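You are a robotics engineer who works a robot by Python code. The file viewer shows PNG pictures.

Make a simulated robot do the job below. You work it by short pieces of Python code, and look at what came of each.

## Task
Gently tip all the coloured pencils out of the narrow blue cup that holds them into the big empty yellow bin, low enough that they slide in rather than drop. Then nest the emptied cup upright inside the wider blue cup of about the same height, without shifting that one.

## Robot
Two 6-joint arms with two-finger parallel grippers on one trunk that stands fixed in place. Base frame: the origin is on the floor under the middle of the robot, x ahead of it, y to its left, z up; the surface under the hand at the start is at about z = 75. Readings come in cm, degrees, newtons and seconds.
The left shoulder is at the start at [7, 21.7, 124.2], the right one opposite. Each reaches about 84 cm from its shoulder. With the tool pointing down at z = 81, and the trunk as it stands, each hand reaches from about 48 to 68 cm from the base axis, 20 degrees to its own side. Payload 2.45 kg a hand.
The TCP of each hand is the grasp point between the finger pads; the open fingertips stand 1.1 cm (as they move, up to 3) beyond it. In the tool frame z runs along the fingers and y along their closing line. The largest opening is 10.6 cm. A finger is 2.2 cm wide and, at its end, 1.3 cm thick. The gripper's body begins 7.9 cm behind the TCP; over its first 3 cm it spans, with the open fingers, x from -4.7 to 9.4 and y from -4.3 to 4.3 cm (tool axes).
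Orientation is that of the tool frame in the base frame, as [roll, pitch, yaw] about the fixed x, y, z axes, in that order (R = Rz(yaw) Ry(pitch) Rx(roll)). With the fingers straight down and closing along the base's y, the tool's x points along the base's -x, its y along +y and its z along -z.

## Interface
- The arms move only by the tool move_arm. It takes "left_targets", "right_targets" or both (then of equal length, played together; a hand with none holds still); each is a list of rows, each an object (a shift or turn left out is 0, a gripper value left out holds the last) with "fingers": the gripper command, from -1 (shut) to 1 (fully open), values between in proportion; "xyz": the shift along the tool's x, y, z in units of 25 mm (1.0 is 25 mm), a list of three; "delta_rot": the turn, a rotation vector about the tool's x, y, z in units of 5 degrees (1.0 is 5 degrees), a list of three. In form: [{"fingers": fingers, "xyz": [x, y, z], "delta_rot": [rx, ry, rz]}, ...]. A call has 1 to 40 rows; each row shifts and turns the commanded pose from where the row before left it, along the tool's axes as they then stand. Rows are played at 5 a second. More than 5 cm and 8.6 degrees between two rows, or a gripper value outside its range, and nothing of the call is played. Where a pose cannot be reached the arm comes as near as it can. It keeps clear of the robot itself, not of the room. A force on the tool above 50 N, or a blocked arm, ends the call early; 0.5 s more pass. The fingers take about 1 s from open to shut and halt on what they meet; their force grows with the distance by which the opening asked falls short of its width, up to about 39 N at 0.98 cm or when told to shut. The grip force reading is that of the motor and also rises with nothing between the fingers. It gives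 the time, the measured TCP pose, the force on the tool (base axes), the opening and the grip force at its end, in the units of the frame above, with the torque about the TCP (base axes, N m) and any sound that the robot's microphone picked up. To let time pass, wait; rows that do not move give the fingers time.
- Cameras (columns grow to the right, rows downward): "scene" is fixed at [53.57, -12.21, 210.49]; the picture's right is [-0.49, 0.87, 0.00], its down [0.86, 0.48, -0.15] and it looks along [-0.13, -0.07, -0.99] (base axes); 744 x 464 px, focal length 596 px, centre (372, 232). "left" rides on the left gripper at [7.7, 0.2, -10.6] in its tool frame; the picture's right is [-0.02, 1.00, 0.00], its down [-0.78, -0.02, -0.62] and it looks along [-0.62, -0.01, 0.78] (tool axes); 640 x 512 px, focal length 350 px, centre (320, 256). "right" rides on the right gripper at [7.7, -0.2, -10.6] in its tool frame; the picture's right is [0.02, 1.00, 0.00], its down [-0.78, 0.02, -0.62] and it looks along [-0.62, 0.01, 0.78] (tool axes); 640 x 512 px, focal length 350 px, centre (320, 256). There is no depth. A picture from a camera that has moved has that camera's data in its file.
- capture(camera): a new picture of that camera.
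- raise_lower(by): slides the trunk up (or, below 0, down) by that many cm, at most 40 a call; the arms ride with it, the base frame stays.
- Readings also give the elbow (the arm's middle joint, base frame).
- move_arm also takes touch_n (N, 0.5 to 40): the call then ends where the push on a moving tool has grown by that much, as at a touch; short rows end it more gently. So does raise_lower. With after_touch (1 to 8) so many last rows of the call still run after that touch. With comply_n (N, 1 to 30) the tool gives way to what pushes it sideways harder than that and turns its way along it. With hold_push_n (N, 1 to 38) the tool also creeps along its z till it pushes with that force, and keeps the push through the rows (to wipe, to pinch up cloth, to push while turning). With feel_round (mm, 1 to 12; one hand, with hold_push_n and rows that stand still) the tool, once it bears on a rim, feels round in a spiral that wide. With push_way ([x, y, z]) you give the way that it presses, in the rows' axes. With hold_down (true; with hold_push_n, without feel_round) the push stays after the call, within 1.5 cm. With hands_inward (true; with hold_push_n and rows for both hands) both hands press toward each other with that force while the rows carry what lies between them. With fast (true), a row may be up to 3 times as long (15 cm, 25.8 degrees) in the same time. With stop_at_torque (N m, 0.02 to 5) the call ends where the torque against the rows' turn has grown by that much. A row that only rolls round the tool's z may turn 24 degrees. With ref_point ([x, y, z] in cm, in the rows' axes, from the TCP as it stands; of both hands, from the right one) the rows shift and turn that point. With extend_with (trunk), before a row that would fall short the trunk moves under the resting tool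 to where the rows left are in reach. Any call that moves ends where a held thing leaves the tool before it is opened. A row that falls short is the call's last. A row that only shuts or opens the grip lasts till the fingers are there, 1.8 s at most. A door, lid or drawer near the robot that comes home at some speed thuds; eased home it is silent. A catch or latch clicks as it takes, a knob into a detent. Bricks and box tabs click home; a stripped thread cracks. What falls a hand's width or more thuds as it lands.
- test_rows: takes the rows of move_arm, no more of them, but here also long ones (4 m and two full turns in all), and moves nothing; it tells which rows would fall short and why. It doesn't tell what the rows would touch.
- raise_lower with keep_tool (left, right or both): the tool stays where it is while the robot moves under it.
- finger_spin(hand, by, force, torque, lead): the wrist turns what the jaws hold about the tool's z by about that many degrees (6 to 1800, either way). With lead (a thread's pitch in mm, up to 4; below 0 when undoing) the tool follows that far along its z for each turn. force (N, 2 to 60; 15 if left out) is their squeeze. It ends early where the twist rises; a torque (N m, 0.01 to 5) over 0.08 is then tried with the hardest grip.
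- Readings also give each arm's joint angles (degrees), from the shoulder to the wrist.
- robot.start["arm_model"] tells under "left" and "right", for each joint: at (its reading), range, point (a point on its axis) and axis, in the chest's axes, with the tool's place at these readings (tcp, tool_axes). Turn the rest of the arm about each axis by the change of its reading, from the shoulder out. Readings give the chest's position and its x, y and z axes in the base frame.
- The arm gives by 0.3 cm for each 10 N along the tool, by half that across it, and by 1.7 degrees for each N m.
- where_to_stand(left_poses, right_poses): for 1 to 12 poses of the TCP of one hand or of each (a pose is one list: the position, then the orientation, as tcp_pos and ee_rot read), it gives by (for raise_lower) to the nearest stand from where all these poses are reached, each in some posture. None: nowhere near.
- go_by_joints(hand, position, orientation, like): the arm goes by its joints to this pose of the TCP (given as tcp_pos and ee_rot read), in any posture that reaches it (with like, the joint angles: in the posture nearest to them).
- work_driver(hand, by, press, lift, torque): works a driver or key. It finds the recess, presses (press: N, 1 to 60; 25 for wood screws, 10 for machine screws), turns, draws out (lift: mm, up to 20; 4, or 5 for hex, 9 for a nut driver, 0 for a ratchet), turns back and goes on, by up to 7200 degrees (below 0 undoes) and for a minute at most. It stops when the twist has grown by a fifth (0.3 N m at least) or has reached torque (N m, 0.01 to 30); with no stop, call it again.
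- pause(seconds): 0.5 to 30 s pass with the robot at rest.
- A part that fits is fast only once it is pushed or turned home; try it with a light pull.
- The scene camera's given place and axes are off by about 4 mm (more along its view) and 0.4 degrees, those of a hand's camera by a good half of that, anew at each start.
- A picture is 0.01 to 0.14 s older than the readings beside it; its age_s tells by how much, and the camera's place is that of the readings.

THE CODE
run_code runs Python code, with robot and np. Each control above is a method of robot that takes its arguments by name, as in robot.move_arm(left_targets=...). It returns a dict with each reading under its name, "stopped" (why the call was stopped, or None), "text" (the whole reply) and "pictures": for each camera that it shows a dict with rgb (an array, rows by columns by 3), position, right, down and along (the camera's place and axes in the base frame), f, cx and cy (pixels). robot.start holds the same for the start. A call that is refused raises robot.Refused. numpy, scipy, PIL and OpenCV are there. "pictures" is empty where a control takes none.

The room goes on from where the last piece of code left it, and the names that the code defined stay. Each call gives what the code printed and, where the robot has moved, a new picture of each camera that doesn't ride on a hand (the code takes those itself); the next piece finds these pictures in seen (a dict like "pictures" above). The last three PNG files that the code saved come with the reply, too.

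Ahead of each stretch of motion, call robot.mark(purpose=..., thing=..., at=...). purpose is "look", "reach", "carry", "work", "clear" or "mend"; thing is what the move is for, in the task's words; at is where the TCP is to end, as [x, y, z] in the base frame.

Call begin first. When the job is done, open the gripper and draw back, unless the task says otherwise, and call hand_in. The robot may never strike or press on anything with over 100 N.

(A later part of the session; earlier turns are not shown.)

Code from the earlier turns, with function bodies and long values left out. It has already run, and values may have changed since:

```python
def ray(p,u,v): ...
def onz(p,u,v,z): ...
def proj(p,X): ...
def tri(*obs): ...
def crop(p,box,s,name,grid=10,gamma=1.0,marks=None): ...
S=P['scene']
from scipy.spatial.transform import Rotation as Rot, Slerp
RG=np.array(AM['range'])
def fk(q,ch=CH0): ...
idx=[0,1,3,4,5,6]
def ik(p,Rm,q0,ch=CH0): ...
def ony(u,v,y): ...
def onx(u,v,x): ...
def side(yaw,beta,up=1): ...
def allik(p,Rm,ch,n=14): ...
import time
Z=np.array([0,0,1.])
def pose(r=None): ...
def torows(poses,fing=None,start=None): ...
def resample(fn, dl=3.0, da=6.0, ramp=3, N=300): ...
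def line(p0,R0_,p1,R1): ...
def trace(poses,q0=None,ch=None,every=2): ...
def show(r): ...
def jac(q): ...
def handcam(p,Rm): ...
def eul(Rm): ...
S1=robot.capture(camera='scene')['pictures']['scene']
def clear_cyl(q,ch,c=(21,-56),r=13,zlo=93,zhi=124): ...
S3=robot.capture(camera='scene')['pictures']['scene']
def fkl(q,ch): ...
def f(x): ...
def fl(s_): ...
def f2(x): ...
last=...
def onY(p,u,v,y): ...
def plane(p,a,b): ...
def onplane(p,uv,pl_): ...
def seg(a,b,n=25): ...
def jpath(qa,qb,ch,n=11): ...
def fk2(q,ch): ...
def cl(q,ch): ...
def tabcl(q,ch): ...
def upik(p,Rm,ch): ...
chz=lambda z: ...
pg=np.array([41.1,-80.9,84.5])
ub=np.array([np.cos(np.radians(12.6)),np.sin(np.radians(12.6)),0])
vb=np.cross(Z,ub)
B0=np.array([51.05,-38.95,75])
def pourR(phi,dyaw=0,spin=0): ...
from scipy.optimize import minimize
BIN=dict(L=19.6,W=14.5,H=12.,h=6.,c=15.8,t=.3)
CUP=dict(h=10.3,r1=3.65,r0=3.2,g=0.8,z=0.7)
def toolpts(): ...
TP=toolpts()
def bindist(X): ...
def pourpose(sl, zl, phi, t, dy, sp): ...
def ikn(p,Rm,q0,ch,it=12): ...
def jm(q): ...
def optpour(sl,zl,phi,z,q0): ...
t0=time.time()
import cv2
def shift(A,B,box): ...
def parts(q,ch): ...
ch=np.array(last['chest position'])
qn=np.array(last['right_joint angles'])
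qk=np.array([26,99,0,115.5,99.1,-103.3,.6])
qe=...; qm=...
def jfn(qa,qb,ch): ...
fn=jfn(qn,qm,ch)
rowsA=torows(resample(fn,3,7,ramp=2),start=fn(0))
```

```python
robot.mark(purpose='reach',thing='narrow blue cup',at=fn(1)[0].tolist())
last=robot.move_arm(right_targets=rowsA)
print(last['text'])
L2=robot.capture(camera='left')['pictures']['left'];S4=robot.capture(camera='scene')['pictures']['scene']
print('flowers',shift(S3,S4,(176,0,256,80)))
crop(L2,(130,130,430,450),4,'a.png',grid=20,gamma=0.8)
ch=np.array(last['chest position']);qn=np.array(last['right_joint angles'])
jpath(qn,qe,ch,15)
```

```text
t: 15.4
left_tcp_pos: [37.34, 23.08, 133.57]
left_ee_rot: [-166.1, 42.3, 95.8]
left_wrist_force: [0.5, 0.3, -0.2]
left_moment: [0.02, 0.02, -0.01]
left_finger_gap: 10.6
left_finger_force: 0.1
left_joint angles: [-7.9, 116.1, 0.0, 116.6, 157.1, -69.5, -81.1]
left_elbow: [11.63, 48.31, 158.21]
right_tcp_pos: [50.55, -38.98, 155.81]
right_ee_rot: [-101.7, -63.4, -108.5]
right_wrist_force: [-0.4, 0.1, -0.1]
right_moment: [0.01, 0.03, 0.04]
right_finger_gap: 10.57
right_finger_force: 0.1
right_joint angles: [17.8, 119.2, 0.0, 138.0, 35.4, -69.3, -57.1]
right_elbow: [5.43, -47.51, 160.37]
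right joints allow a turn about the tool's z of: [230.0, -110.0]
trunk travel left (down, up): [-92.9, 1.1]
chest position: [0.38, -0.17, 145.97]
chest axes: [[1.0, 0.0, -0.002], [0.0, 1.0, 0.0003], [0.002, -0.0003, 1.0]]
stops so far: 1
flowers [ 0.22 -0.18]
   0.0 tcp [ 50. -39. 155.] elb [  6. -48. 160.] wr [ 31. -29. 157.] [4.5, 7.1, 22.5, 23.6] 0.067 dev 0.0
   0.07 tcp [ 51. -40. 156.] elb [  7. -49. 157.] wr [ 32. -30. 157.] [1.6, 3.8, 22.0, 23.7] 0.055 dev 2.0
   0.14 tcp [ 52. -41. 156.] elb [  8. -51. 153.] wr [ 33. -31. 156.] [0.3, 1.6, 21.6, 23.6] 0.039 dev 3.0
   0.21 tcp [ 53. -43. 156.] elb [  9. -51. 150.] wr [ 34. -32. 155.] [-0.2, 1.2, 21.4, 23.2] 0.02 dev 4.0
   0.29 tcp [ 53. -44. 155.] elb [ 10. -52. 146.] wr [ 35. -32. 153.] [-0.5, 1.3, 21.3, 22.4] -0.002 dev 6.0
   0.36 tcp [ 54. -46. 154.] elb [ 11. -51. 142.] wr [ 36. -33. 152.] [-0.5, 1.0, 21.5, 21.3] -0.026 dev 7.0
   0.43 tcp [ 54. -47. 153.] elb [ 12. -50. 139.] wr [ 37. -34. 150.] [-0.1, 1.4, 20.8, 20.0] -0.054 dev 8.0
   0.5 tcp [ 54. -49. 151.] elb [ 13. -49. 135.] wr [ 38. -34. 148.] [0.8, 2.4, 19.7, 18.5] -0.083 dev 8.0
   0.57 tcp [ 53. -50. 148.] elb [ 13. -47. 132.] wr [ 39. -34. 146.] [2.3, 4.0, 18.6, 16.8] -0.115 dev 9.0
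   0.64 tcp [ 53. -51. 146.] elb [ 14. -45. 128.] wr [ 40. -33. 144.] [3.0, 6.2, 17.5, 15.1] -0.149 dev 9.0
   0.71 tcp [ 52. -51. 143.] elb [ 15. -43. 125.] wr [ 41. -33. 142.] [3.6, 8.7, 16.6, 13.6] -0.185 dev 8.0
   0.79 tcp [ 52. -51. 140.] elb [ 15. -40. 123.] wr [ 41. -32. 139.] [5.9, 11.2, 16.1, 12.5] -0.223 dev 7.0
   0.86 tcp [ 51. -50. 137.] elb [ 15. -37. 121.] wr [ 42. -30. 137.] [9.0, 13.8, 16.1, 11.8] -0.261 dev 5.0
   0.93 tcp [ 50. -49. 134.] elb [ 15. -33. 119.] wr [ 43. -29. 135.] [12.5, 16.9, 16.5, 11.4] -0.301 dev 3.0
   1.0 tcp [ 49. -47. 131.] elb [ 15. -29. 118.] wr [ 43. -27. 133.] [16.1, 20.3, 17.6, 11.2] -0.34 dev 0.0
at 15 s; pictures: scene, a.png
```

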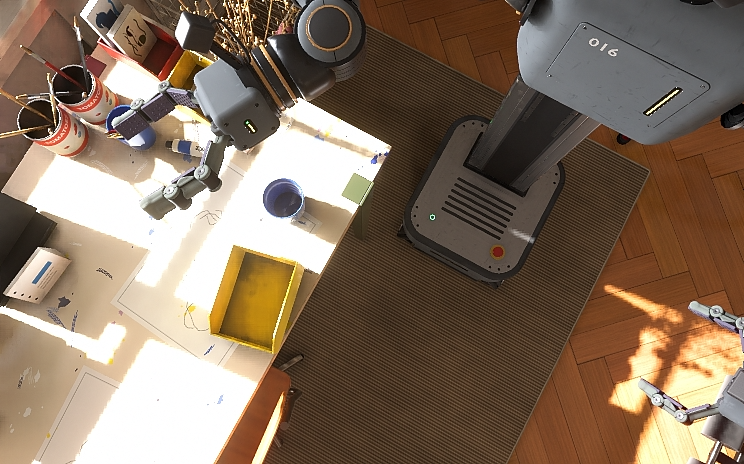

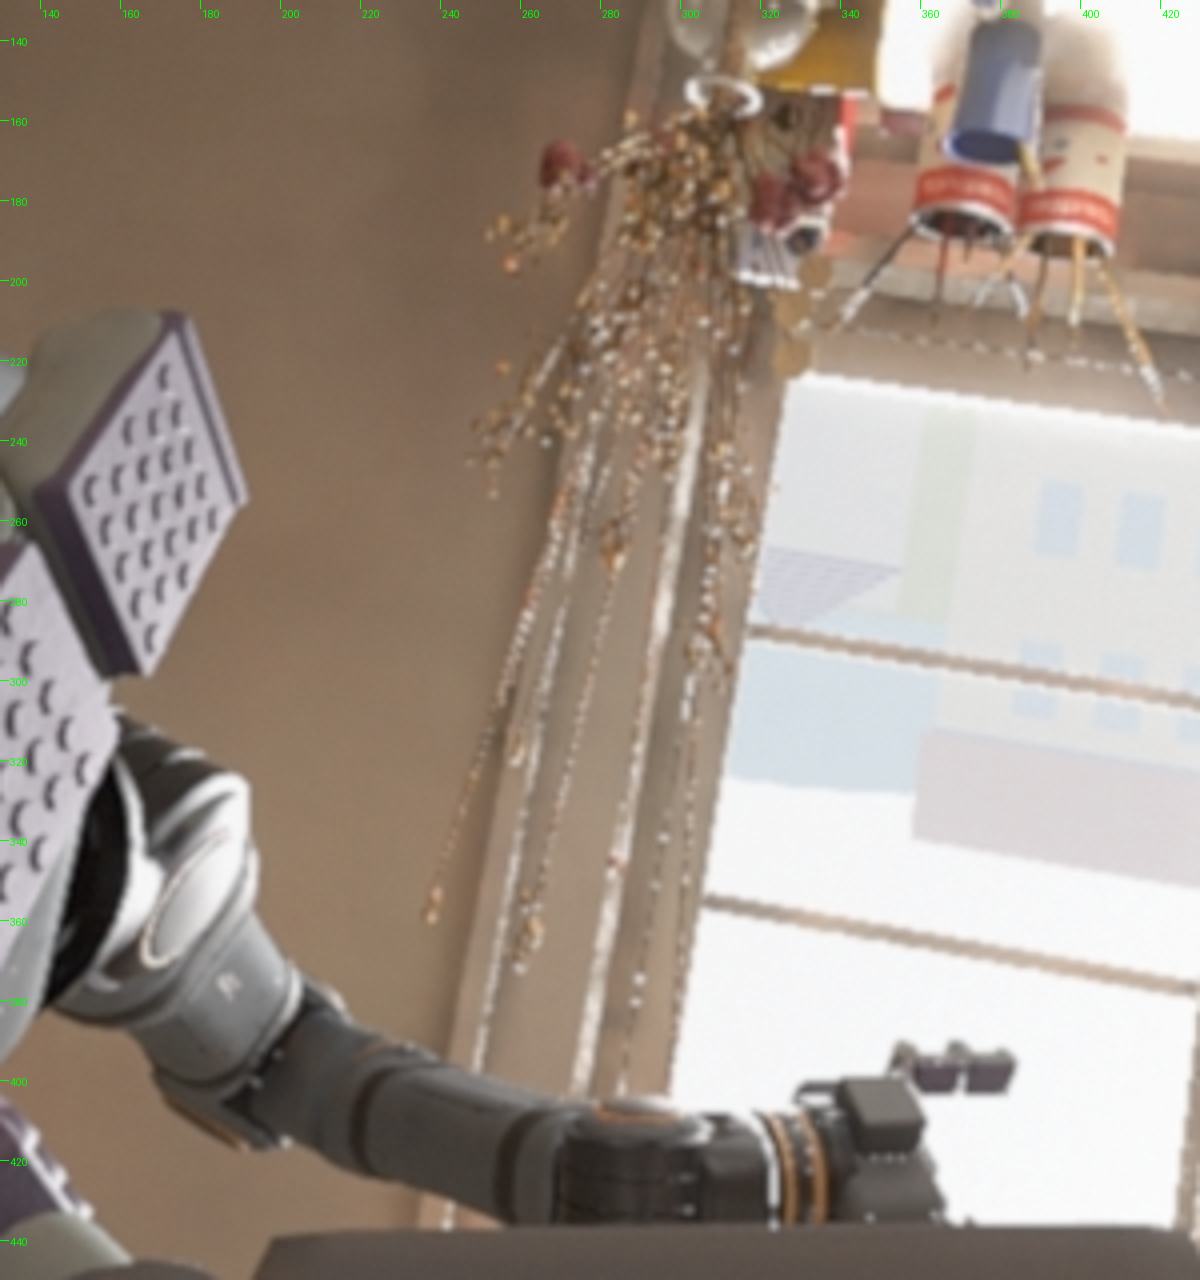

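```python
pose4=pose()
pe,Re,_=fk(qe,ch)
robot.mark(purpose='reach',thing='narrow blue cup',at=pe.tolist())
last=robot.go_by_joints(hand='right',position=pe.tolist(),orientation=eul(Re),like=qe.tolist())
print(last['text'])
def snap():
    return [robot.capture(camera=c)['pictures'][c] for c in ('scene','right','left')]
S5,R5,L5=snap()
print('flowers',shift(S3,S5,(176,0,256,80)))
crop(R5,(0,0,640,512),2,'r.png',grid=50)
crop(L5,(130,30,560,450),3,'a.png',grid=20,gamma=0.8)
```

```text
Traceback (most recent call last):
  File "code29", line 5, in <module>
    last=robot.go_by_joints(hand='right',position=pe.tolist(),orientation=eul(Re),like=qe.tolist())
Refused: it found no way there; nothing moved
at 15 s; pictures: scene
```

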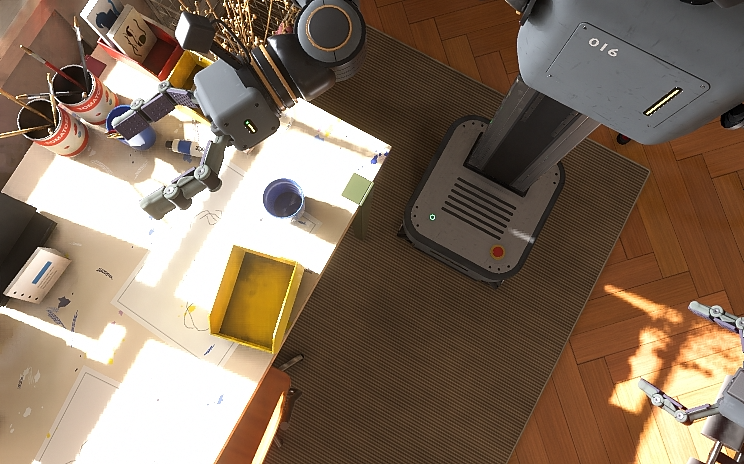

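```python
def nullv(q):
    pp,RR,J,A=fk2(q,ch)
    Jm=np.array([np.r_[np.cross(A[i],pp-J[i])/30,A[i]] for i in idx]).T
    n=np.linalg.svd(Jm)[2][-1];return n*np.sign(n[1])
from scipy.interpolate import PchipInterpolator
def qspline(Q):
    Q=np.array(Q,float);d=np.r_[0,np.cumsum(np.linalg.norm(np.diff(Q,axis=0),axis=1))]
    return PchipInterpolator(d/d[-1],Q)
def qfn(sp,ch):
    def fn(s):
        p,Rm,_=fk(sp(s),ch);return p,Rot.from_matrix(Rm).as_matrix()
    return fn
print(nullv(np.array([15,90,0,138,35,-70,-57.])))
qe=np.array([20,15,0,104,-62,-90,-112.])
cands={
'pure':[qn,[14,90,0,138,35,-69,-57],[10,60,0,138,35,-69,-57],[12,35,0,125,-15,-80,-88],qe],
'pure+roll':[qn,[14,90,0,138,35,-72,-70],[10,60,0,138,35,-75,-83],[12,35,0,125,-15,-82,-98],qe],
'linear':[qn,qe]}
for k,Q in cands.items():
    fn=qfn(qspline(Q),ch);rows=torows(resample(fn,3,6.5,ramp=2),start=fn(0))
    print(k,len(rows),robot.test_rows(right_targets=rows[:40])['text'])
```

```text
[-0.2   0.69 -0.    0.12  0.37  0.57]
pure 27 right hand would fall short: row 20, 21, 22, 23, 24, 25, 26 (row 20: joint 2 at its end (1 is at the shoulder); short by 0.7 cm and 3.0 degrees; another posture of the arm reaches the last pose; with extend_with the robot looks for a place from which the rows are in reach)
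pure+roll 23 right hand would fall short: row 17, 18, 19, 20, 21, 22 (row 17: joint 2 at its end (1 is at the shoulder); short by 1.4 cm and 5.0 degrees; another posture of the arm reaches the last pose; with extend_with the robot looks for a place from which the rows are in reach)
linear 16 right hand would fall short: row 13, 14, 15, 16 (row 13: joint 2 at its end (1 is at the shoulder); short by 2.9 cm and 5.0 degrees; another posture of the arm reaches the last pose; with extend_with the robot looks for a place from which the rows are in reach)
at 15 s; pictures: scene
```

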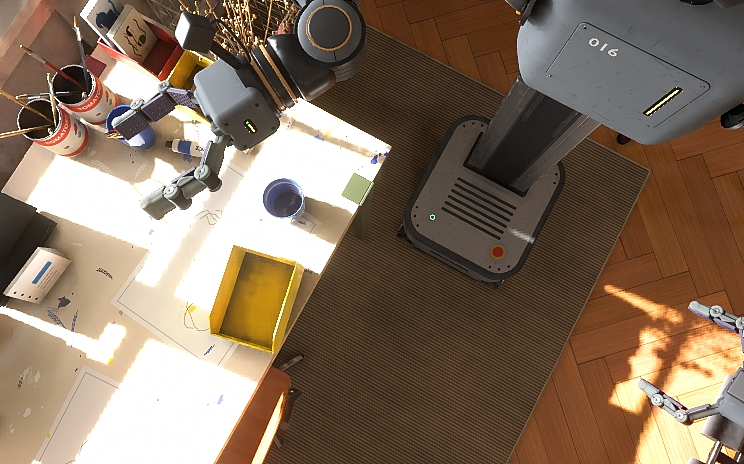

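```python
def mk(k,over,q2end=65,n=10,n2=16,qe=qe):
    d=np.array([-.2,0,0,0,.12,.37,.57])*.69/.52*k*(qn[1]-q2end);d[1]=q2end-qn[1]
    poses=[]
    for s in np.linspace(0,1,n+1)[1:]:
        q=qn+d*s;p,Rm,_=fk(q,ch)
        poses.append((p+np.array([0,-over*np.sin(np.pi*s),0]),Rot.from_matrix(Rm).as_matrix()))
    f2_=jfn(qn+d,qe,ch)
    poses+=resample(f2_,4,8,ramp=0)
    return torows(poses,start=jfn(qn,qe,ch)(0)),qn+d
for k,over in [(0,.6),(0,1.2),(.5,.6),(1,0),(1,.6),(1.5,.6)]:
    rows,qq=mk(k,over)
    print(k,over,qq.round(0),len(rows),robot.test_rows(right_targets=rows[:40])['text'][:200])
```

```text
0 0.6 [ 18.  65.   0. 138.  35. -69. -57.] 22 right hand would fall short: row 4 (row 4: the arm can't take that pose from this posture; short by 1.5 cm and 5.0 degrees; another posture of the arm reaches the last pose; with extend_with the robot
0 1.2 [ 18.  65.   0. 138.  35. -69. -57.] 22 right hand would fall short: row 3, 4, 6 (row 3: the arm can't take that pose from this posture; short by 1.2 cm and 4.0 degrees; another posture of the arm reaches the last pose; with extend_with the
0.5 0.6 [ 11.  65.   0. 138.  40. -56. -37.] 25 right hand would fall short: row 4, 5, 7 (row 4: the arm can't take that pose from this posture; short by 2.2 cm and 8.0 degrees; another posture of the arm reaches the last pose; with extend_with the
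1 0 [  3.  65.   0. 138.  44. -43. -16.] 29 every row is in reach
1 0.6 [  3.  65.   0. 138.  44. -43. -16.] 29 right hand would fall short: row 4, 5, 6, 7, 8 (row 4: the arm can't take that pose from this posture; short by 2.1 cm and 8.0 degrees; another posture of the arm reaches the last pose; with extend_wi
1.5 0.6 [ -4.  65.   0. 138.  48. -29.   4.] 32 right hand would fall short: row 4, 5, 6, 7, 8 (row 4: the arm can't take that pose from this posture; short by 2.6 cm and 10.0 degrees; another posture of the arm reaches the last pose; with extend_w
at 15 s; pictures: scene
```

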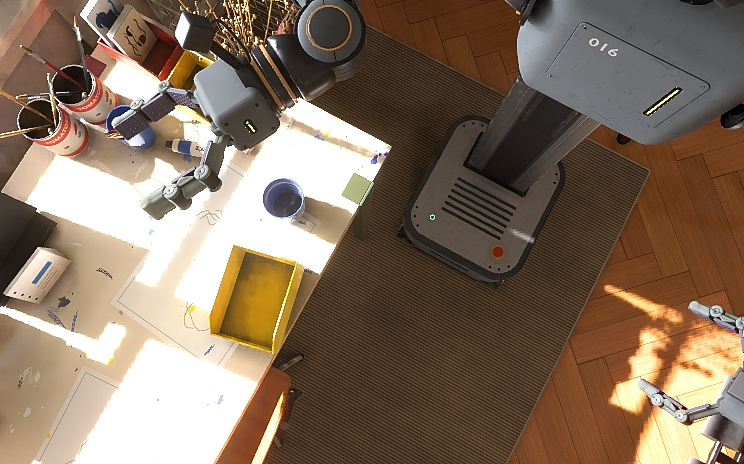

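```python
for k,over,n in [(.4,0.1,10),(.7,0,10),(.7,.15,12),(1,.1,14),(1,-.1,14),(.8,.05,20)]:
    rows,qq=mk(k,over,n=n)
    print(k,over,qq.round(0),len(rows),robot.test_rows(right_targets=rows[:40])['text'][:120])
rows,qq=mk(.9,.05,n=12)
print(max(np.linalg.norm(r['delta_rot'])*5 for r in rows),max(np.linalg.norm(r['xyz'])*2.5 for r in rows))
jpath(qn,qq,ch,8);jpath(qq,qe,ch,8)
```

```text
0.4 0.1 [ 12.  65.   0. 138.  39. -59. -41.] 25 every row is in reach
0.7 0 [  8.  65.   0. 138.  41. -51. -28.] 27 right hand would fall short: row 22, 23, 24, 25, 26, 27 (row 22: joint 2 at its end (1 is at the shoulder); short by 1.4
0.7 0.15 [  8.  65.   0. 138.  41. -51. -28.] 29 every row is in reach
1 0.1 [  3.  65.   0. 138.  44. -43. -16.] 33 every row is in reach
1 -0.1 [  3.  65.   0. 138.  44. -43. -16.] 33 right hand would fall short: row 27, 28, 29, 30, 31, 32, 33 (row 27: joint 2 at its end (1 is at the shoulder); short by
0.8 0.05 [  6.  65.   0. 138.  42. -48. -24.] 37 every row is in reach
8.66722673808134 2.7444183608403017
   0.0 tcp [ 50. -39. 155.] elb [  6. -48. 160.] wr [ 31. -29. 157.] [4.5, 7.1, 22.5, 23.6] 0.067 dev 0.0
   0.14 tcp [ 52. -37. 151.] elb [  7. -49. 157.] wr [ 32. -29. 156.] [1.3, 3.8, 22.4, 22.4] 0.05 dev 2.0
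   0.29 tcp [ 53. -35. 148.] elb [  8. -51. 153.] wr [ 33. -29. 154.] [0.1, 2.0, 22.5, 22.6] 0.032 dev 3.0
   0.43 tcp [ 53. -32. 145.] elb [  9. -51. 149.] wr [ 33. -30. 152.] [-0.4, 1.8, 22.6, 23.9] 0.014 dev 3.0
   0.57 tcp [ 54. -29. 142.] elb [ 10. -52. 145.] wr [ 33. -30. 150.] [-0.4, 1.9, 22.8, 23.0] -0.004 dev 3.0
   0.71 tcp [ 54. -26. 140.] elb [ 11. -51. 141.] wr [ 34. -29. 148.] [-0.2, 2.2, 22.9, 22.4] -0.023 dev 3.0
   0.86 tcp [ 54. -24. 139.] elb [ 11. -50. 137.] wr [ 34. -29. 146.] [0.6, 3.0, 22.2, 22.8] -0.042 dev 1.0
   1.0 tcp [ 53. -21. 138.] elb [ 11. -49. 133.] wr [ 34. -29. 144.] [2.0, 4.5, 21.8, 24.2] -0.062 dev 0.0
   0.0 tcp [ 53. -21. 138.] elb [ 11. -49. 133.] wr [ 34. -29. 144.] [2.0, 4.5, 21.8, 24.2] -0.062 dev 0.0
   0.14 tcp [ 57. -27. 139.] elb [ 12. -47. 130.] wr [ 36. -30. 144.] [2.3, 5.6, 20.8, 22.0] -0.097 dev 4.0
   0.29 tcp [ 59. -34. 138.] elb [ 13. -45. 127.] wr [ 38. -31. 143.] [2.5, 7.2, 20.1, 20.2] -0.14 dev 7.0
   0.43 tcp [ 60. -40. 138.] elb [ 14. -42. 125.] wr [ 40. -32. 141.] [3.8, 9.3, 19.9, 19.0] -0.189 dev 8.0
   0.57 tcp [ 59. -45. 136.] elb [ 16. -39. 123.] wr [ 42. -32. 140.] [6.5, 11.3, 19.9, 18.4] -0.239 dev 8.0
   0.71 tcp [ 57. -48. 134.] elb [ 17. -36. 121.] wr [ 44. -31. 138.] [9.8, 13.6, 19.5, 18.5] -0.288 dev 6.0
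   0.86 tcp [ 55. -50. 133.] elb [ 18. -33. 120.] wr [ 46. -30. 137.] [13.3, 16.6, 19.1, 16.1] -0.338 dev 3.0
   1.0 tcp [ 52. -49. 131.] elb [ 20. -29. 120.] wr [ 48. -28. 135.] [17.0, 20.0, 19.5, 13.6] -0.394 dev 0.0
at 15 s; pictures: scene
```

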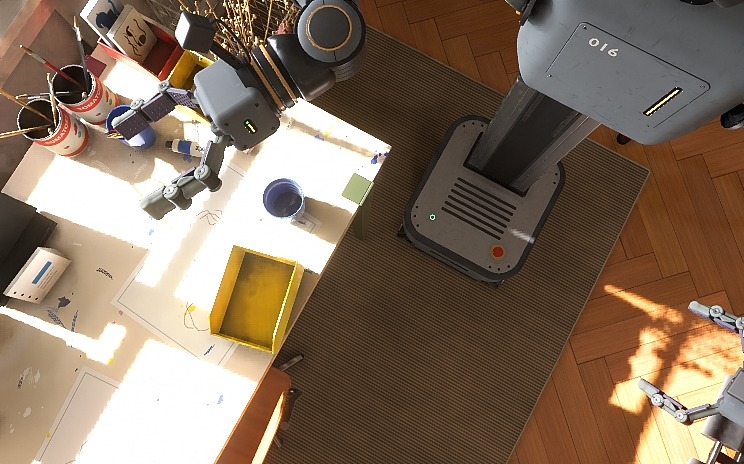

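```python
def snap():
    return [robot.capture(camera=c)['pictures'][c] for c in ('scene','right','left')]
rows,qq=mk(.7,.18,n=14)
t=robot.test_rows(right_targets=rows[:40])['text'];print(t)
if 'every row' in t:
    robot.mark(purpose='reach',thing='narrow blue cup',at=fk(qq,ch)[0].tolist())
    last=robot.move_arm(right_targets=rows[:14]);print(last['text'])
    S5,R5,L5=snap()
    print('flowers',shift(S3,S5,(176,0,256,80)))
    crop(R5,(0,0,640,512),2,'r.png',grid=50)
    crop(L5,(130,30,560,450),3,'a.png',grid=20,gamma=0.8)
```

```text
every row is in reach
t: 19.3
left_tcp_pos: [37.35, 23.12, 133.56]
left_ee_rot: [-166.1, 42.3, 95.8]
left_wrist_force: [-0.1, 0.3, -0.4]
left_moment: [0.01, 0.0, -0.01]
left_finger_gap: 10.6
left_finger_force: 0.0
left_joint angles: [-7.9, 116.0, 0.0, 116.7, 157.0, -69.4, -81.1]
left_elbow: [11.63, 48.31, 158.21]
right_tcp_pos: [54.01, -22.62, 139.49]
right_ee_rot: [-109.9, 24.5, -80.9]
right_wrist_force: [1.1, -0.3, -0.7]
right_moment: [0.01, 0.01, -0.03]
right_finger_gap: 10.57
right_finger_force: 0.0
right_joint angles: [7.4, 65.3, 0.0, 137.7, 41.0, -50.0, -28.0]
right_elbow: [11.34, -48.55, 133.57]
right joints allow a turn about the tool's z of: [200.0, -140.0]
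trunk travel left (down, up): [-92.9, 1.1]
chest position: [0.23, 0.07, 146.08]
chest axes: [[1.0, 0.0, -0.0022], [0.0, 1.0, -0.0002], [0.0022, 0.0002, 1.0]]
stops so far: 1
flowers [0.03 0.02]
at 19 s; pictures: scene, r.png, a.png
```

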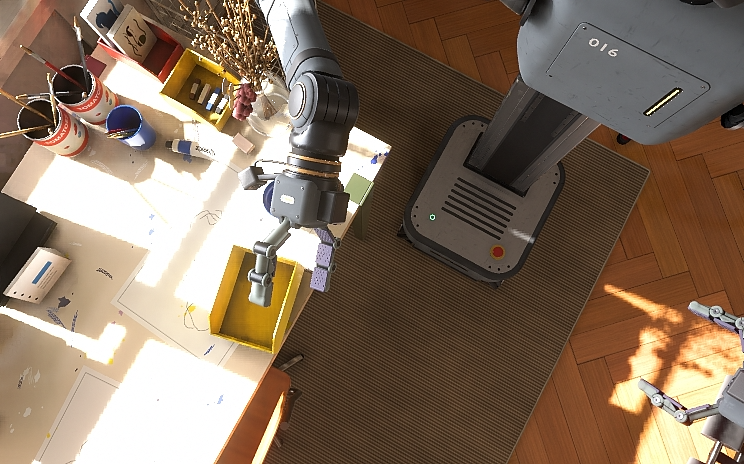

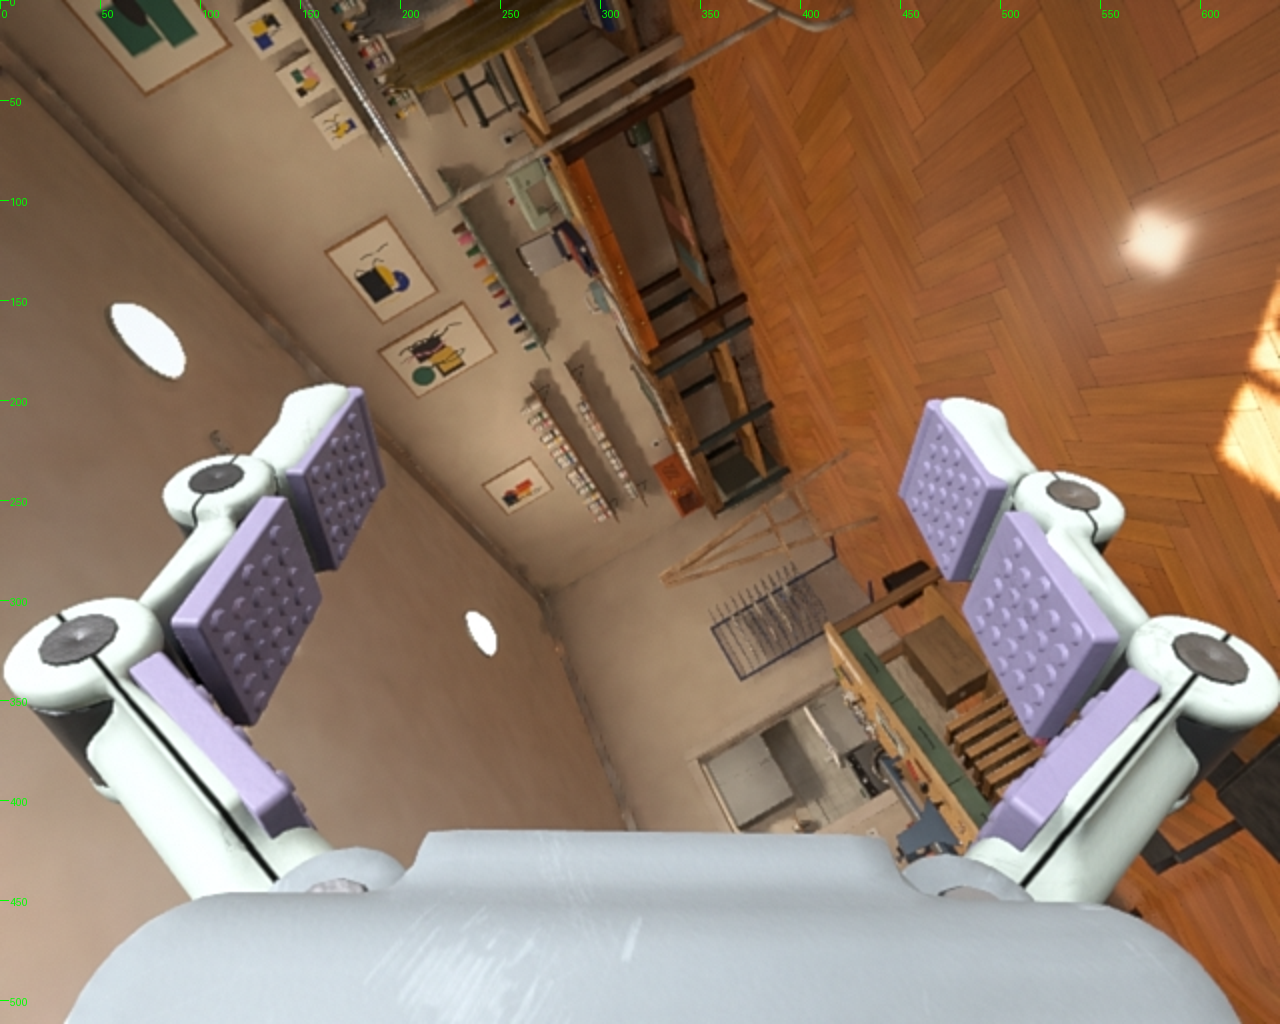

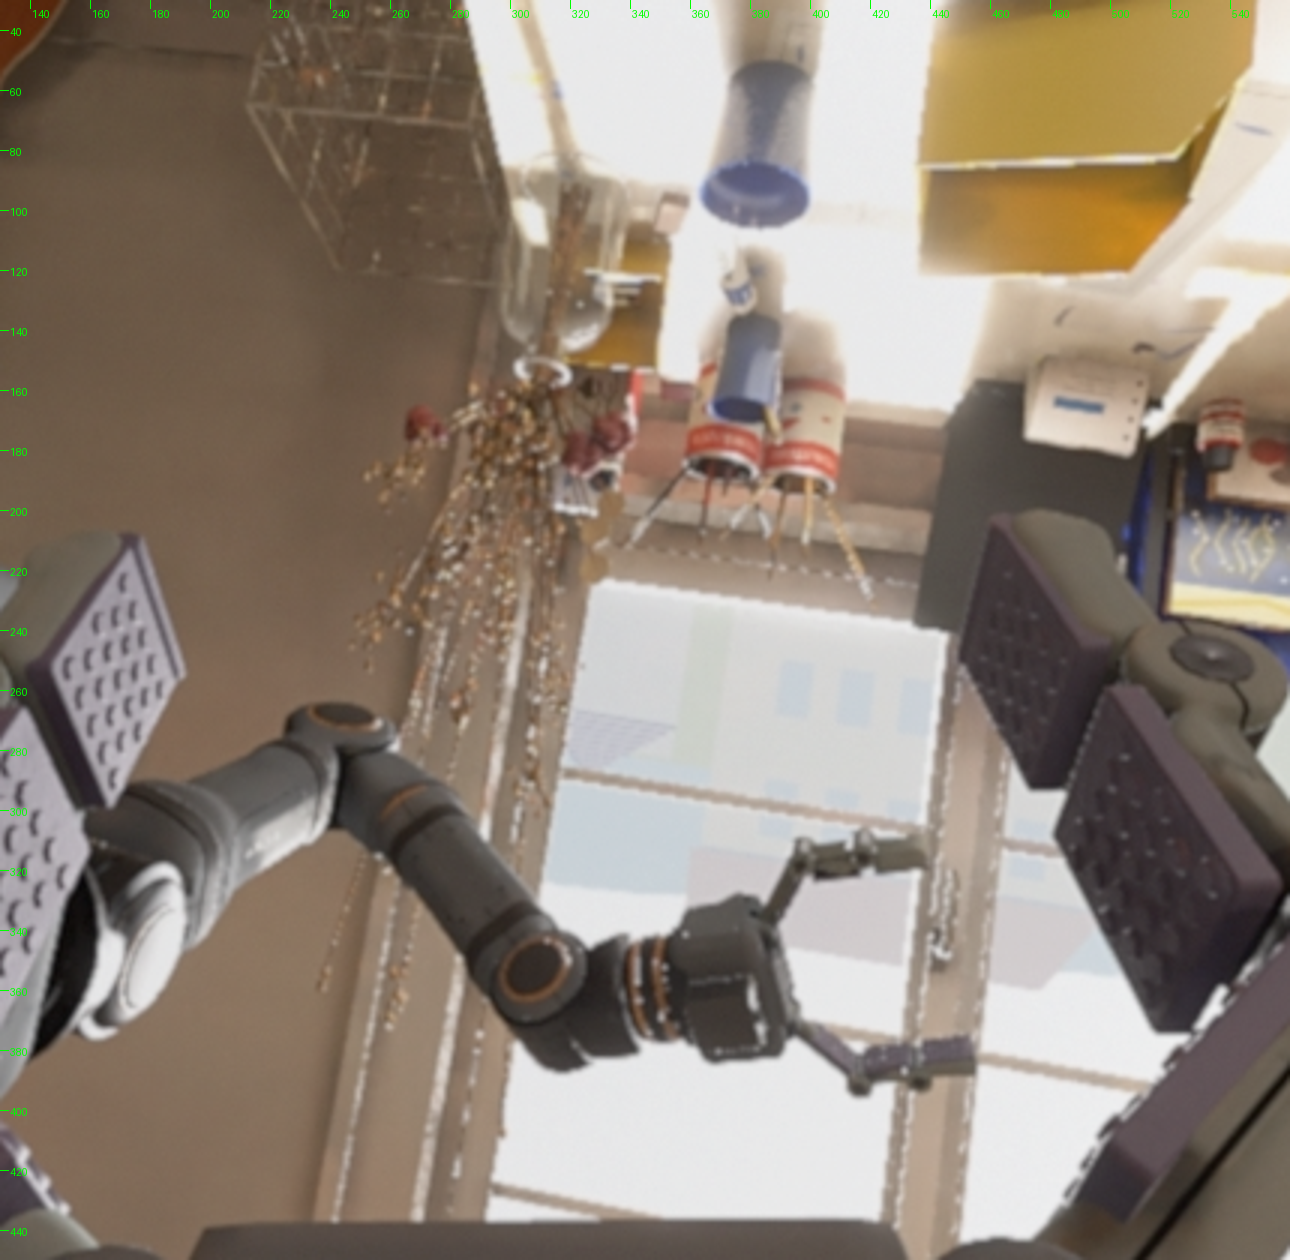

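```python
pose5=pose()
for yaw in (-100,-105,-110,-115):
  for z in (92,96,100,104,108):
    q,e=ik(pg,side(yaw,0),(35,45,0,45,-55,-78,-88),chz(z));J=fk(q,chz(z))[2]
    print('grasp',yaw,z,q.round(0),round(e,1),'elb',J[3].round(0),'D',np.linalg.norm(J[5]-J[1]).round(1),cl(q,chz(z)),tabcl(q,chz(z)),jac(q))
for z in (96,100,104,108,114):
  for sl,zl,phi,sp in [(9,13.5,-5,0),(9,13.5,0,-15),(8.5,5,10,0),(8.5,4.8,33,0),(17.5,5,35,0),(19,8,55,0)]:
    q,e=ik(*pourpose(sl,zl,phi,0,0,sp),(40,20,0,70,20,-90,-20),chz(z));J=fk(q,chz(z))[2]
    print('pour',z,sl,zl,phi,sp,q.round(0),round(e,1),'elb',J[3].round(0),tabcl(q,chz(z)))
  for yaw in (-90,-70):
    for h in (85,95):
      q,e=ik(np.array([38.5,-42.3,h]),side(yaw,0),(-10,0,0,120,-85,-80,-110),chz(z));J=fk(q,chz(z))[2]
      print('nest',z,yaw,h,q.round(0),round(e,1),'elb',J[3].round(0),tabcl(q,chz(z)))
```

```text
grasp -100 92 [  22.   61.    0.   71.  -33.  -83. -102.] 0.0 elb [ 15. -48.  80.] D 54.1 [1.2, -4.2, 13.3, 15.0] [-1.1, 0.9, 4.8] -0.192
grasp -100 96 [ 20.  58.   0.  68. -35. -81. -97.] 0.0 elb [ 15. -47.  82.] D 54.7 [1.7, -3.6, 13.3, 15.0] [1.4, 2.9, 4.8] -0.205
grasp -100 100 [ 19.  54.   0.  64. -39. -79. -93.] 0.0 elb [ 16. -46.  85.] D 55.7 [2.2, -2.7, 13.3, 15.0] [3.9, 4.8, 4.8] -0.214
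grasp -100 104 [ 20.  50.   0.  59. -44. -76. -89.] 0.0 elb [ 16. -45.  87.] D 57.0 [2.9, -1.6, 13.3, 15.0] [6.5, 6.3, 4.8] -0.213
grasp -100 108 [ 22.  46.   0.  51. -49. -73. -84.] 0.0 elb [ 17. -43.  90.] D 58.5 [4.2, -0.3, 13.3, 15.0] [9.6, 6.3, 4.8] -0.195
grasp -105 92 [  30.   56.    0.   64.  -41.  -84. -104.] 0.0 elb [ 18. -46.  79.] D 55.6 [0.9, -2.1, 14.9, 15.1] [-1.8, -0.0, 4.8] -0.207
grasp -105 96 [ 28.  53.   0.  62. -43. -82. -99.] 0.0 elb [ 18. -46.  82.] D 56.3 [1.5, -1.7, 14.9, 15.1] [1.0, 2.2, 4.8] -0.21
grasp -105 100 [ 27.  50.   0.  57. -46. -80. -94.] 0.0 elb [ 18. -45.  84.] D 57.3 [2.1, -0.8, 14.9, 15.1] [3.8, 4.4, 4.8] -0.207
grasp -105 104 [ 27.  47.   0.  51. -50. -78. -89.] 0.0 elb [ 19. -43.  87.] D 58.5 [3.0, 0.3, 14.9, 15.1] [6.9, 6.3, 4.8] -0.192
grasp -105 108 [ 30.  44.   0.  43. -55. -74. -83.] 0.0 elb [ 20. -42.  91.] D 59.9 [4.7, 1.7, 14.9, 15.1] [10.4, 6.3, 4.8] -0.159
grasp -110 92 [  37.   51.    0.   57.  -49.  -84. -104.] 0.0 elb [ 21. -45.  79.] D 57.3 [1.3, -0.0, 16.4, 15.2] [-1.4, -0.1, 4.8] -0.202
grasp -110 96 [ 35.  49.   0.  54. -50. -83. -99.] 0.0 elb [ 21. -44.  82.] D 58.0 [1.9, 0.4, 16.4, 15.2] [1.4, 2.2, 4.8] -0.196
grasp -110 100 [ 35.  47.   0.  49. -53. -81. -93.] 0.0 elb [ 21. -43.  85.] D 58.9 [2.6, 1.2, 16.4, 15.2] [4.6, 4.7, 4.8] -0.182
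grasp -110 104 [ 36.  44.   0.  41. -56. -79. -87.] 0.0 elb [ 22. -42.  88.] D 60.1 [3.8, 2.4, 16.4, 15.2] [8.1, 6.3, 4.8] -0.153
grasp -110 108 [ 41.  41.   0.  29. -63. -75. -79.] 0.0 elb [ 24. -41.  93.] D 61.5 [6.3, 4.3, 16.4, 15.2] [12.7, 6.3, 4.8] -0.095
grasp -115 92 [  46.   48.    0.   48.  -57.  -85. -102.] 0.0 elb [ 23. -44.  80.] D 59.1 [2.4, 2.3, 17.7, 15.5] [-0.2, 0.6, 4.8] -0.175
grasp -115 96 [ 44.  46.   0.  44. -58. -84. -97.] 0.0 elb [ 24. -43.  83.] D 59.7 [2.9, 2.7, 17.7, 15.5] [2.9, 3.1, 4.8] -0.161
grasp -115 100 [ 44.  44.   0.  37. -60. -82. -91.] 0.0 elb [ 24. -42.  87.] D 60.6 [3.7, 3.6, 17.7, 15.5] [6.5, 6.0, 4.8] -0.134
grasp -115 104 [ 48.  41.   0.  26. -65. -78. -82.] 0.0 elb [ 26. -41.  91.] D 61.8 [5.8, 5.2, 17.7, 15.5] [11.2, 6.3, 4.8] -0.077
grasp -115 108 [ 54.  39.   0.  11. -72. -74. -72.] 0.6 elb [ 27. -40.  97.] D 62.3 [5.6, 6.0, 17.0, 15.0] [16.9, 6.6, 5.0] -0.0
pour 96 9 13.5 -5 0 [ 107.   14.    0.    2.   -7. -115.  -28.] 1.1 elb [ 34. -29. 107.] [18.7, 27.9, 24.2]
pour 96 9 13.5 0 -15 [ 107.   10.    0.    2.  -17. -111.  -27.] 4.2 elb [ 34. -27. 107.] [18.7, 28.0, 24.7]
pour 96 8.5 5 10 0 [  50.   31.    0.   85.   36. -115.  -12.] 4.5 elb [ 28. -37.  82.] [1.9, 5.6, 13.3]
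pour 96 8.5 4.8 33 0 [  36.   45.    0.  102.   53. -101.   -1.] 0.0 elb [ 22. -43.  81.] [0.5, 5.1, 13.4]
pour 96 17.5 5 35 0 [  50.   27.    0.   83.   34. -100.  -12.] 0.0 elb [ 29. -35.  81.] [1.5, 4.9, 13.3]
pour 96 19 8 55 0 [ 37.  37.   0.  96.  47. -77.  -6.] 0.0 elb [ 24. -40.  79.] [-1.3, 2.5, 12.8]
nest 96 -90 85 [   4.   -5.    0.  126.  -94.  -87. -130.] 0.0 elb [ 12. -19.  67.] [2.6, 4.4, 5.3]
nest 96 -90 95 [  19.   -6.    0.  130.  -94.  -86. -149.] 0.0 elb [ 19. -19.  69.] [2.5, 5.2, 15.3]
nest 96 -70 85 [ -10.    2.    0.  141.  -75.  -76. -132.] 0.0 elb [  5. -23.  66.] [5.9, 1.8, 5.3]
nest 96 -70 95 [  10.    1.    0.  144.  -73.  -83. -155.] 0.6 elb [ 15. -22.  67.] [-0.8, 2.2, 15.3]
pour 100 9 13.5 -5 0 [ 103.   14.    0.    2.   -6. -113.  -28.] 1.8 elb [ 34. -29. 109.] [22.4, 29.6, 24.2]
pour 100 9 13.5 0 -15 [  94.   10.    0.   18.  -16. -115.  -28.] 5.0 elb [ 36. -27. 105.] [21.7, 26.2, 24.5]
pour 100 8.5 5 10 0 [  47.   29.    0.   84.   32. -115.  -13.] 3.0 elb [ 28. -36.  85.] [4.7, 7.9, 14.1]
pour 100 8.5 4.8 33 0 [ 30.  46.   0. 103.  53. -95.  -1.] 0.0 elb [ 20. -43.  84.] [3.1, 7.3, 13.4]
pour 100 17.5 5 35 0 [ 45.  27.   0.  84.  34. -96. -12.] 0.0 elb [ 28. -35.  83.] [3.5, 6.5, 13.3]
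pour 100 19 8 55 0 [ 31.  37.   0.  96.  47. -72.  -7.] 0.0 elb [ 22. -40.  81.] [1.1, 4.5, 12.8]
nest 100 -90 85 [  -1.   -4.    0.  123.  -94.  -88. -122.] 0.0 elb [ 10. -19.  70.] [3.5, 4.4, 5.3]
nest 100 -90 95 [  12.   -5.    0.  129.  -94.  -87. -141.] 0.0 elb [ 16. -19.  72.] [2.4, 5.2, 15.3]
nest 100 -70 85 [ -15.    2.    0.  137.  -78.  -74. -123.] 0.0 elb [  2. -22.  70.] [8.5, 2.0, 5.3]
nest 100 -70 95 [   1.    2.    0.  144.  -73.  -80. -146.] 0.2 elb [ 10. -23.  70.] [0.8, 1.8, 15.2]
pour 104 9 13.5 -5 0 [  93.   15.    0.   12.   -3. -115.  -28.] 2.5 elb [ 36. -29. 109.] [25.5, 29.1, 24.2]
pour 104 9 13.5 0 -15 [  81.   11.    0.   34.  -14. -115.  -28.] 5.2 elb [ 36. -27. 102.] [21.3, 23.9, 23.6]
pour 104 8.5 5 10 0 [  45.   27.    0.   82.   28. -115.  -15.] 1.4 elb [ 28. -35.  87.] [7.6, 10.3, 14.9]
pour 104 8.5 4.8 33 0 [ 24.  46.   0. 103.  52. -89.  -1.] 0.0 elb [ 18. -43.  86.] [5.9, 9.5, 13.4]
pour 104 17.5 5 35 0 [ 40.  27.   0.  84.  34. -91. -13.] 0.0 elb [ 26. -35.  86.] [5.8, 8.3, 13.3]
pour 104 19 8 55 0 [ 27.  37.   0.  96.  46. -67.  -8.] 0.0 elb [ 20. -39.  84.] [3.7, 6.5, 12.8]
nest 104 -90 85 [  -4.   -4.    0.  119.  -93.  -88. -115.] 0.0 elb [  8. -20.  74.] [4.5, 4.4, 5.3]
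nest 104 -90 95 [   6.   -5.    0.  128.  -94.  -87. -134.] 0.0 elb [ 13. -19.  75.] [2.4, 5.3, 15.3]
nest 104 -70 85 [ -19.    1.    0.  132.  -81.  -73. -115.] 0.0 elb [  0. -22.  75.] [10.3, 2.7, 5.3]
nest 104 -70 95 [  -7.    2.    0.  142.  -74.  -78. -137.] 0.0 elb [  6. -23.  74.] [4.4, 2.1, 15.3]
pour 108 9 13.5 -5 0 [  85.   15.    0.   20.   -1. -115.  -28.] 2.8 elb [ 36. -29. 108.] [26.7, 28.8, 23.9]
pour 108 9 13.5 0 -15 [  59.   12.    0.   67.  -10. -115.  -28.] 4.2 elb [ 33. -28.  95.] [16.0, 17.9, 22.0]
pour 108 8.5 5 10 0 [  43.   25.    0.   80.   25. -114.  -16.] 0.0 elb [ 28. -34.  90.] [10.4, 12.7, 15.6]
pour 108 8.5 4.8 33 0 [ 19.  45.   0. 102.  51. -84.  -3.] 0.0 elb [ 17. -43.  89.] [8.5, 11.6, 13.4]
pour 108 17.5 5 35 0 [ 36.  27.   0.  83.  34. -86. -14.] 0.0 elb [ 25. -35.  88.] [8.3, 10.3, 13.3]
pour 108 19 8 55 0 [ 23.  35.   0.  94.  46. -62. -10.] 0.0 elb [ 19. -39.  87.] [6.5, 8.7, 12.8]
nest 108 -90 85 [  -6.   -3.    0.  114.  -93.  -89. -107.] 0.0 elb [  7. -20.  78.] [5.7, 4.6, 5.3]
nest 108 -90 95 [   1.   -5.    0.  125.  -94.  -87. -126.] 0.0 elb [ 11. -19.  78.] [3.7, 5.9, 15.3]
nest 108 -70 85 [ -21.    1.    0.  126.  -84.  -71. -107.] 0.0 elb [ -1. -22.  79.] [11.9, 4.3, 5.3]
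nest 108 -70 95 [ -13.    2.    0.  139.  -77.  -75. -128.] 0.0 elb [  3. -23.  78.] [7.8, 4.9, 15.3]
pour 114 9 13.5 -5 0 [  68.   16.    0.   40.    4. -115.  -26.] 2.1 elb [ 35. -30. 106.] [26.3, 26.9, 23.4]
pour 114 9 13.5 0 -15 [  50.   13.    0.   73.   -7. -115.  -26.] 1.8 elb [ 31. -28.  98.] [18.2, 19.9, 22.9]
pour 114 8.5 5 10 0 [  37.   24.    0.   78.   25. -106.  -17.] 0.0 elb [ 26. -34.  94.] [14.3, 15.8, 15.6]
pour 114 8.5 4.8 33 0 [ 14.  42.   0.  99.  47. -77.  -6.] 0.0 elb [ 15. -41.  93.] [12.5, 14.6, 13.4]
pour 114 17.5 5 35 0 [ 31.  25.   0.  80.  33. -78. -17.] 0.0 elb [ 23. -34.  93.] [12.6, 13.7, 13.3]
pour 114 19 8 55 0 [ 18.  32.   0.  89.  45. -54. -15.] 0.0 elb [ 18. -38.  91.] [10.9, 12.1, 12.8]
nest 114 -90 85 [ -7.  -3.   0. 104. -92. -89. -97.] 0.0 elb [  6. -20.  84.] [9.1, 6.9, 5.3]
nest 114 -90 95 [  -4.   -4.    0.  119.  -93.  -88. -115.] 0.0 elb [  8. -20.  84.] [8.3, 8.5, 15.3]
nest 114 -70 85 [-22.   1.   0. 117. -88. -70. -95.] 0.0 elb [ -1. -22.  85.] [15.0, 7.0, 5.3]
nest 114 -70 95 [ -19.    1.    0.  132.  -81.  -73. -115.] 0.0 elb [  0. -22.  85.] [13.3, 9.6, 15.3]
at 19 s; pictures: none, as the robot has not moved
```

```python
WC=dict(c=np.array([38.5,-42.3]),r=4.3,z=83.6)
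def widecl(q,ch):
    o=[]
    for X,rad in parts(q,ch):
        dh=np.maximum(np.linalg.norm(X[:,:2]-WC['c'],axis=1)-WC['r'],0);dz=np.maximum(X[:,2]-WC['z'],0)
        o.append(float((np.hypot(dh,dz)-rad).min()))
    return round(min(o),1)
def armbin(q,ch): return round(min(float(bindist(X)[:3].min()-rad) for X,rad in parts(q,ch)[1:3]),1)
for b in (0,5,10):
 for yaw in (-105,-110,-114):
  for z in (102,106,109,112):
    q,e=ik(pg,side(yaw,b),(35,45,0,45,-55,-78,-88),chz(z));J=fk(q,chz(z))[2]
    if e<.05: print('grasp',b,yaw,z,q.round(0),'elb',J[3].round(0),'D',np.linalg.norm(J[5]-J[1]).round(1),cl(q,chz(z))[:2],'wide',widecl(q,chz(z)))
for z in (118,122,126):
  for sl,zl,phi,sp in [(9,13.5,-5,0),(9,13.5,0,0),(8.5,5,10,0),(8.5,4.8,33,0),(17.5,5,35,0),(19,8,55,0)]:
    q,e=ik(*pourpose(sl,zl,phi,0,0,sp),(40,20,0,70,20,-90,-20),chz(z));J=fk(q,chz(z))[2]
    print('pour',z,sl,zl,phi,sp,q.round(0),round(e,1),'elb',J[3].round(0),cl(q,chz(z))[:2],jac(q))
```

```text
grasp 0 -105 102 [ 27.  49.   0.  54. -48. -79. -92.] elb [ 19. -44.  86.] D 57.8 [2.5, -0.3] wide 4.8
grasp 0 -105 106 [ 29.  45.   0.  47. -52. -76. -86.] elb [ 20. -43.  89.] D 59.2 [3.7, 0.9] wide 4.2
grasp 0 -105 109 [ 31.  43.   0.  40. -57. -73. -81.] elb [ 21. -42.  92.] D 60.3 [5.3, 2.2] wide 4.0
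grasp 0 -105 112 [ 37.  40.   0.  28. -64. -70. -74.] elb [ 23. -41.  95.] D 61.6 [6.6, 4.2] wide 4.1
grasp 0 -110 102 [ 35.  45.   0.  46. -54. -80. -91.] elb [ 21. -43.  87.] D 59.5 [3.1, 1.8] wide 3.3
grasp 0 -110 106 [ 38.  42.   0.  36. -59. -77. -84.] elb [ 23. -42.  90.] D 60.8 [4.8, 3.2] wide 2.9
grasp 0 -110 109 [ 44.  40.   0.  24. -65. -73. -76.] elb [ 25. -41.  94.] D 61.9 [6.3, 5.2] wide 3.4
grasp 0 -114 102 [ 43.  43.   0.  36. -60. -80. -88.] elb [ 24. -42.  88.] D 60.8 [4.1, 3.7] wide 2.0
grasp 0 -114 106 [ 50.  40.   0.  20. -68. -76. -78.] elb [ 26. -41.  94.] D 62.1 [6.3, 5.9] wide 2.8
grasp 5 -105 102 [ 27.  50.   0.  57. -41. -81. -95.] elb [ 18. -45.  86.] D 57.3 [2.2, -0.8] wide 5.3
grasp 5 -105 106 [ 28.  47.   0.  51. -45. -77. -90.] elb [ 19. -43.  89.] D 58.6 [3.4, 0.3] wide 5.0
grasp 5 -105 109 [ 29.  44.   0.  45. -49. -75. -85.] elb [ 20. -42.  92.] D 59.6 [4.9, 1.5] wide 5.0
grasp 5 -105 112 [ 33.  42.   0.  36. -54. -71. -80.] elb [ 22. -41.  95.] D 60.8 [6.5, 3.2] wide 5.2
grasp 5 -110 102 [ 35.  47.   0.  48. -48. -81. -94.] elb [ 21. -43.  87.] D 59.0 [2.7, 1.2] wide 3.9
grasp 5 -110 106 [ 36.  44.   0.  41. -51. -78. -88.] elb [ 22. -42.  90.] D 60.2 [4.3, 2.4] wide 3.9
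grasp 5 -110 109 [ 39.  42.   0.  32. -56. -75. -82.] elb [ 23. -41.  94.] D 61.2 [6.2, 4.0] wide 4.3
grasp 5 -114 102 [ 42.  44.   0.  40. -54. -82. -92.] elb [ 24. -42.  88.] D 60.3 [3.6, 3.1] wide 2.8
grasp 5 -114 106 [ 45.  42.   0.  29. -58. -78. -85.] elb [ 25. -41.  93.] D 61.5 [5.9, 4.7] wide 3.4
grasp 10 -105 102 [ 27.  52.   0.  59. -34. -82. -98.] elb [ 18. -45.  87.] D 57.0 [1.9, -1.3] wide 6.1
grasp 10 -105 106 [ 27.  49.   0.  53. -38. -79. -93.] elb [ 19. -44.  90.] D 58.1 [3.2, -0.3] wide 6.0
grasp 10 -105 109 [ 28.  46.   0.  48. -41. -76. -89.] elb [ 19. -43.  92.] D 59.1 [4.7, 0.9] wide 6.1
grasp 10 -105 112 [ 31.  43.   0.  41. -45. -72. -85.] elb [ 21. -42.  95.] D 60.2 [5.7, 2.6] wide 6.4
grasp 10 -110 102 [ 35.  48.   0.  51. -41. -83. -97.] elb [ 21. -44.  87.] D 58.6 [2.3, 0.7] wide 4.6
grasp 10 -110 106 [ 36.  45.   0.  44. -44. -79. -92.] elb [ 22. -43.  91.] D 59.7 [3.9, 1.8] wide 4.9
grasp 10 -110 109 [ 38.  43.   0.  37. -48. -76. -87.] elb [ 23. -42.  94.] D 60.6 [5.8, 3.3] wide 5.3
grasp 10 -110 112 [ 42.  41.   0.  26. -54. -72. -81.] elb [ 24. -41.  97.] D 61.7 [5.8, 3.8] wide 6.3
grasp 10 -114 102 [ 42.  46.   0.  42. -47. -83. -95.] elb [ 23. -43.  89.] D 59.9 [3.2, 2.6] wide 3.6
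grasp 10 -114 106 [ 44.  43.   0.  34. -51. -79. -89.] elb [ 24. -42.  92.] D 61.0 [5.3, 3.9] wide 4.3
grasp 10 -114 109 [ 48.  41.   0.  23. -56. -75. -83.] elb [ 26. -41.  96.] D 61.9 [5.4, 4.7] wide 5.6
pour 118 9 13.5 -5 0 [  58.   17.    0.   51.    7. -115.  -24.] 0.7 elb [ 33. -30. 105.] [15.7, 18.3] -0.24
pour 118 9 13.5 0 0 [  52.   19.    0.   63.   13. -115.  -22.] 0.6 elb [ 31. -31. 103.] [13.9, 16.2] -0.297
pour 118 8.5 5 10 0 [  34.   23.    0.   75.   24. -101.  -18.] 0.0 elb [ 25. -34.  97.] [12.5, 13.0] -0.349
pour 118 8.5 4.8 33 0 [ 11.  38.   0.  96.  44. -73.  -9.] 0.0 elb [ 14. -40.  96.] [6.5, 7.2] -0.333
pour 118 17.5 5 35 0 [ 29.  24.   0.  76.  33. -73. -19.] 0.0 elb [ 23. -34.  96.] [12.9, 12.8] -0.382
pour 118 19 8 55 0 [ 17.  30.   0.  85.  46. -50. -19.] 0.0 elb [ 17. -37.  94.] [10.6, 10.5] -0.322
pour 122 9 13.5 -5 0 [  54.   16.    0.   53.    8. -112.  -24.] 0.0 elb [ 32. -30. 108.] [16.2, 18.3] -0.247
pour 122 9 13.5 0 0 [  48.   19.    0.   62.   13. -111.  -22.] 0.0 elb [ 30. -31. 105.] [14.6, 16.4] -0.295
pour 122 8.5 5 10 0 [ 32.  22.   0.  71.  23. -95. -19.] 0.0 elb [ 24. -33. 100.] [13.0, 13.1] -0.344
pour 122 8.5 4.8 33 0 [ 10.  35.   0.  91.  42. -68. -12.] 0.0 elb [ 14. -39.  98.] [6.9, 7.7] -0.37
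pour 122 17.5 5 35 0 [ 28.  23.   0.  71.  33. -67. -21.] 0.0 elb [ 22. -33.  99.] [13.4, 12.8] -0.363
pour 122 19 8 55 0 [ 16.  27.   0.  80.  47. -45. -25.] 0.0 elb [ 17. -35.  97.] [10.8, 10.6] -0.291
pour 126 9 13.5 -5 0 [  52.   16.    0.   49.    8. -106.  -24.] 0.0 elb [ 31. -30. 111.] [16.5, 18.6] -0.228
pour 126 9 13.5 0 0 [  46.   18.    0.   59.   13. -106.  -22.] 0.0 elb [ 29. -31. 108.] [15.6, 17.1] -0.282
pour 126 8.5 5 10 0 [ 31.  21.   0.  66.  22. -89. -21.] 0.0 elb [ 24. -32. 104.] [14.0, 13.7] -0.328
pour 126 8.5 4.8 33 0 [  9.  32.   0.  86.  40. -64. -16.] 0.0 elb [ 14. -37. 101.] [7.4, 8.5] -0.392
pour 126 17.5 5 35 0 [ 27.  21.   0.  65.  32. -61. -25.] 0.0 elb [ 22. -32. 103.] [14.3, 13.2] -0.331
pour 126 19 8 55 0 [ 16.  25.   0.  73.  49. -40. -31.] 0.0 elb [ 17. -34. 101.] [11.2, 11.0] -0.256
at 19 s; pictures: none, as the robot has not moved
```

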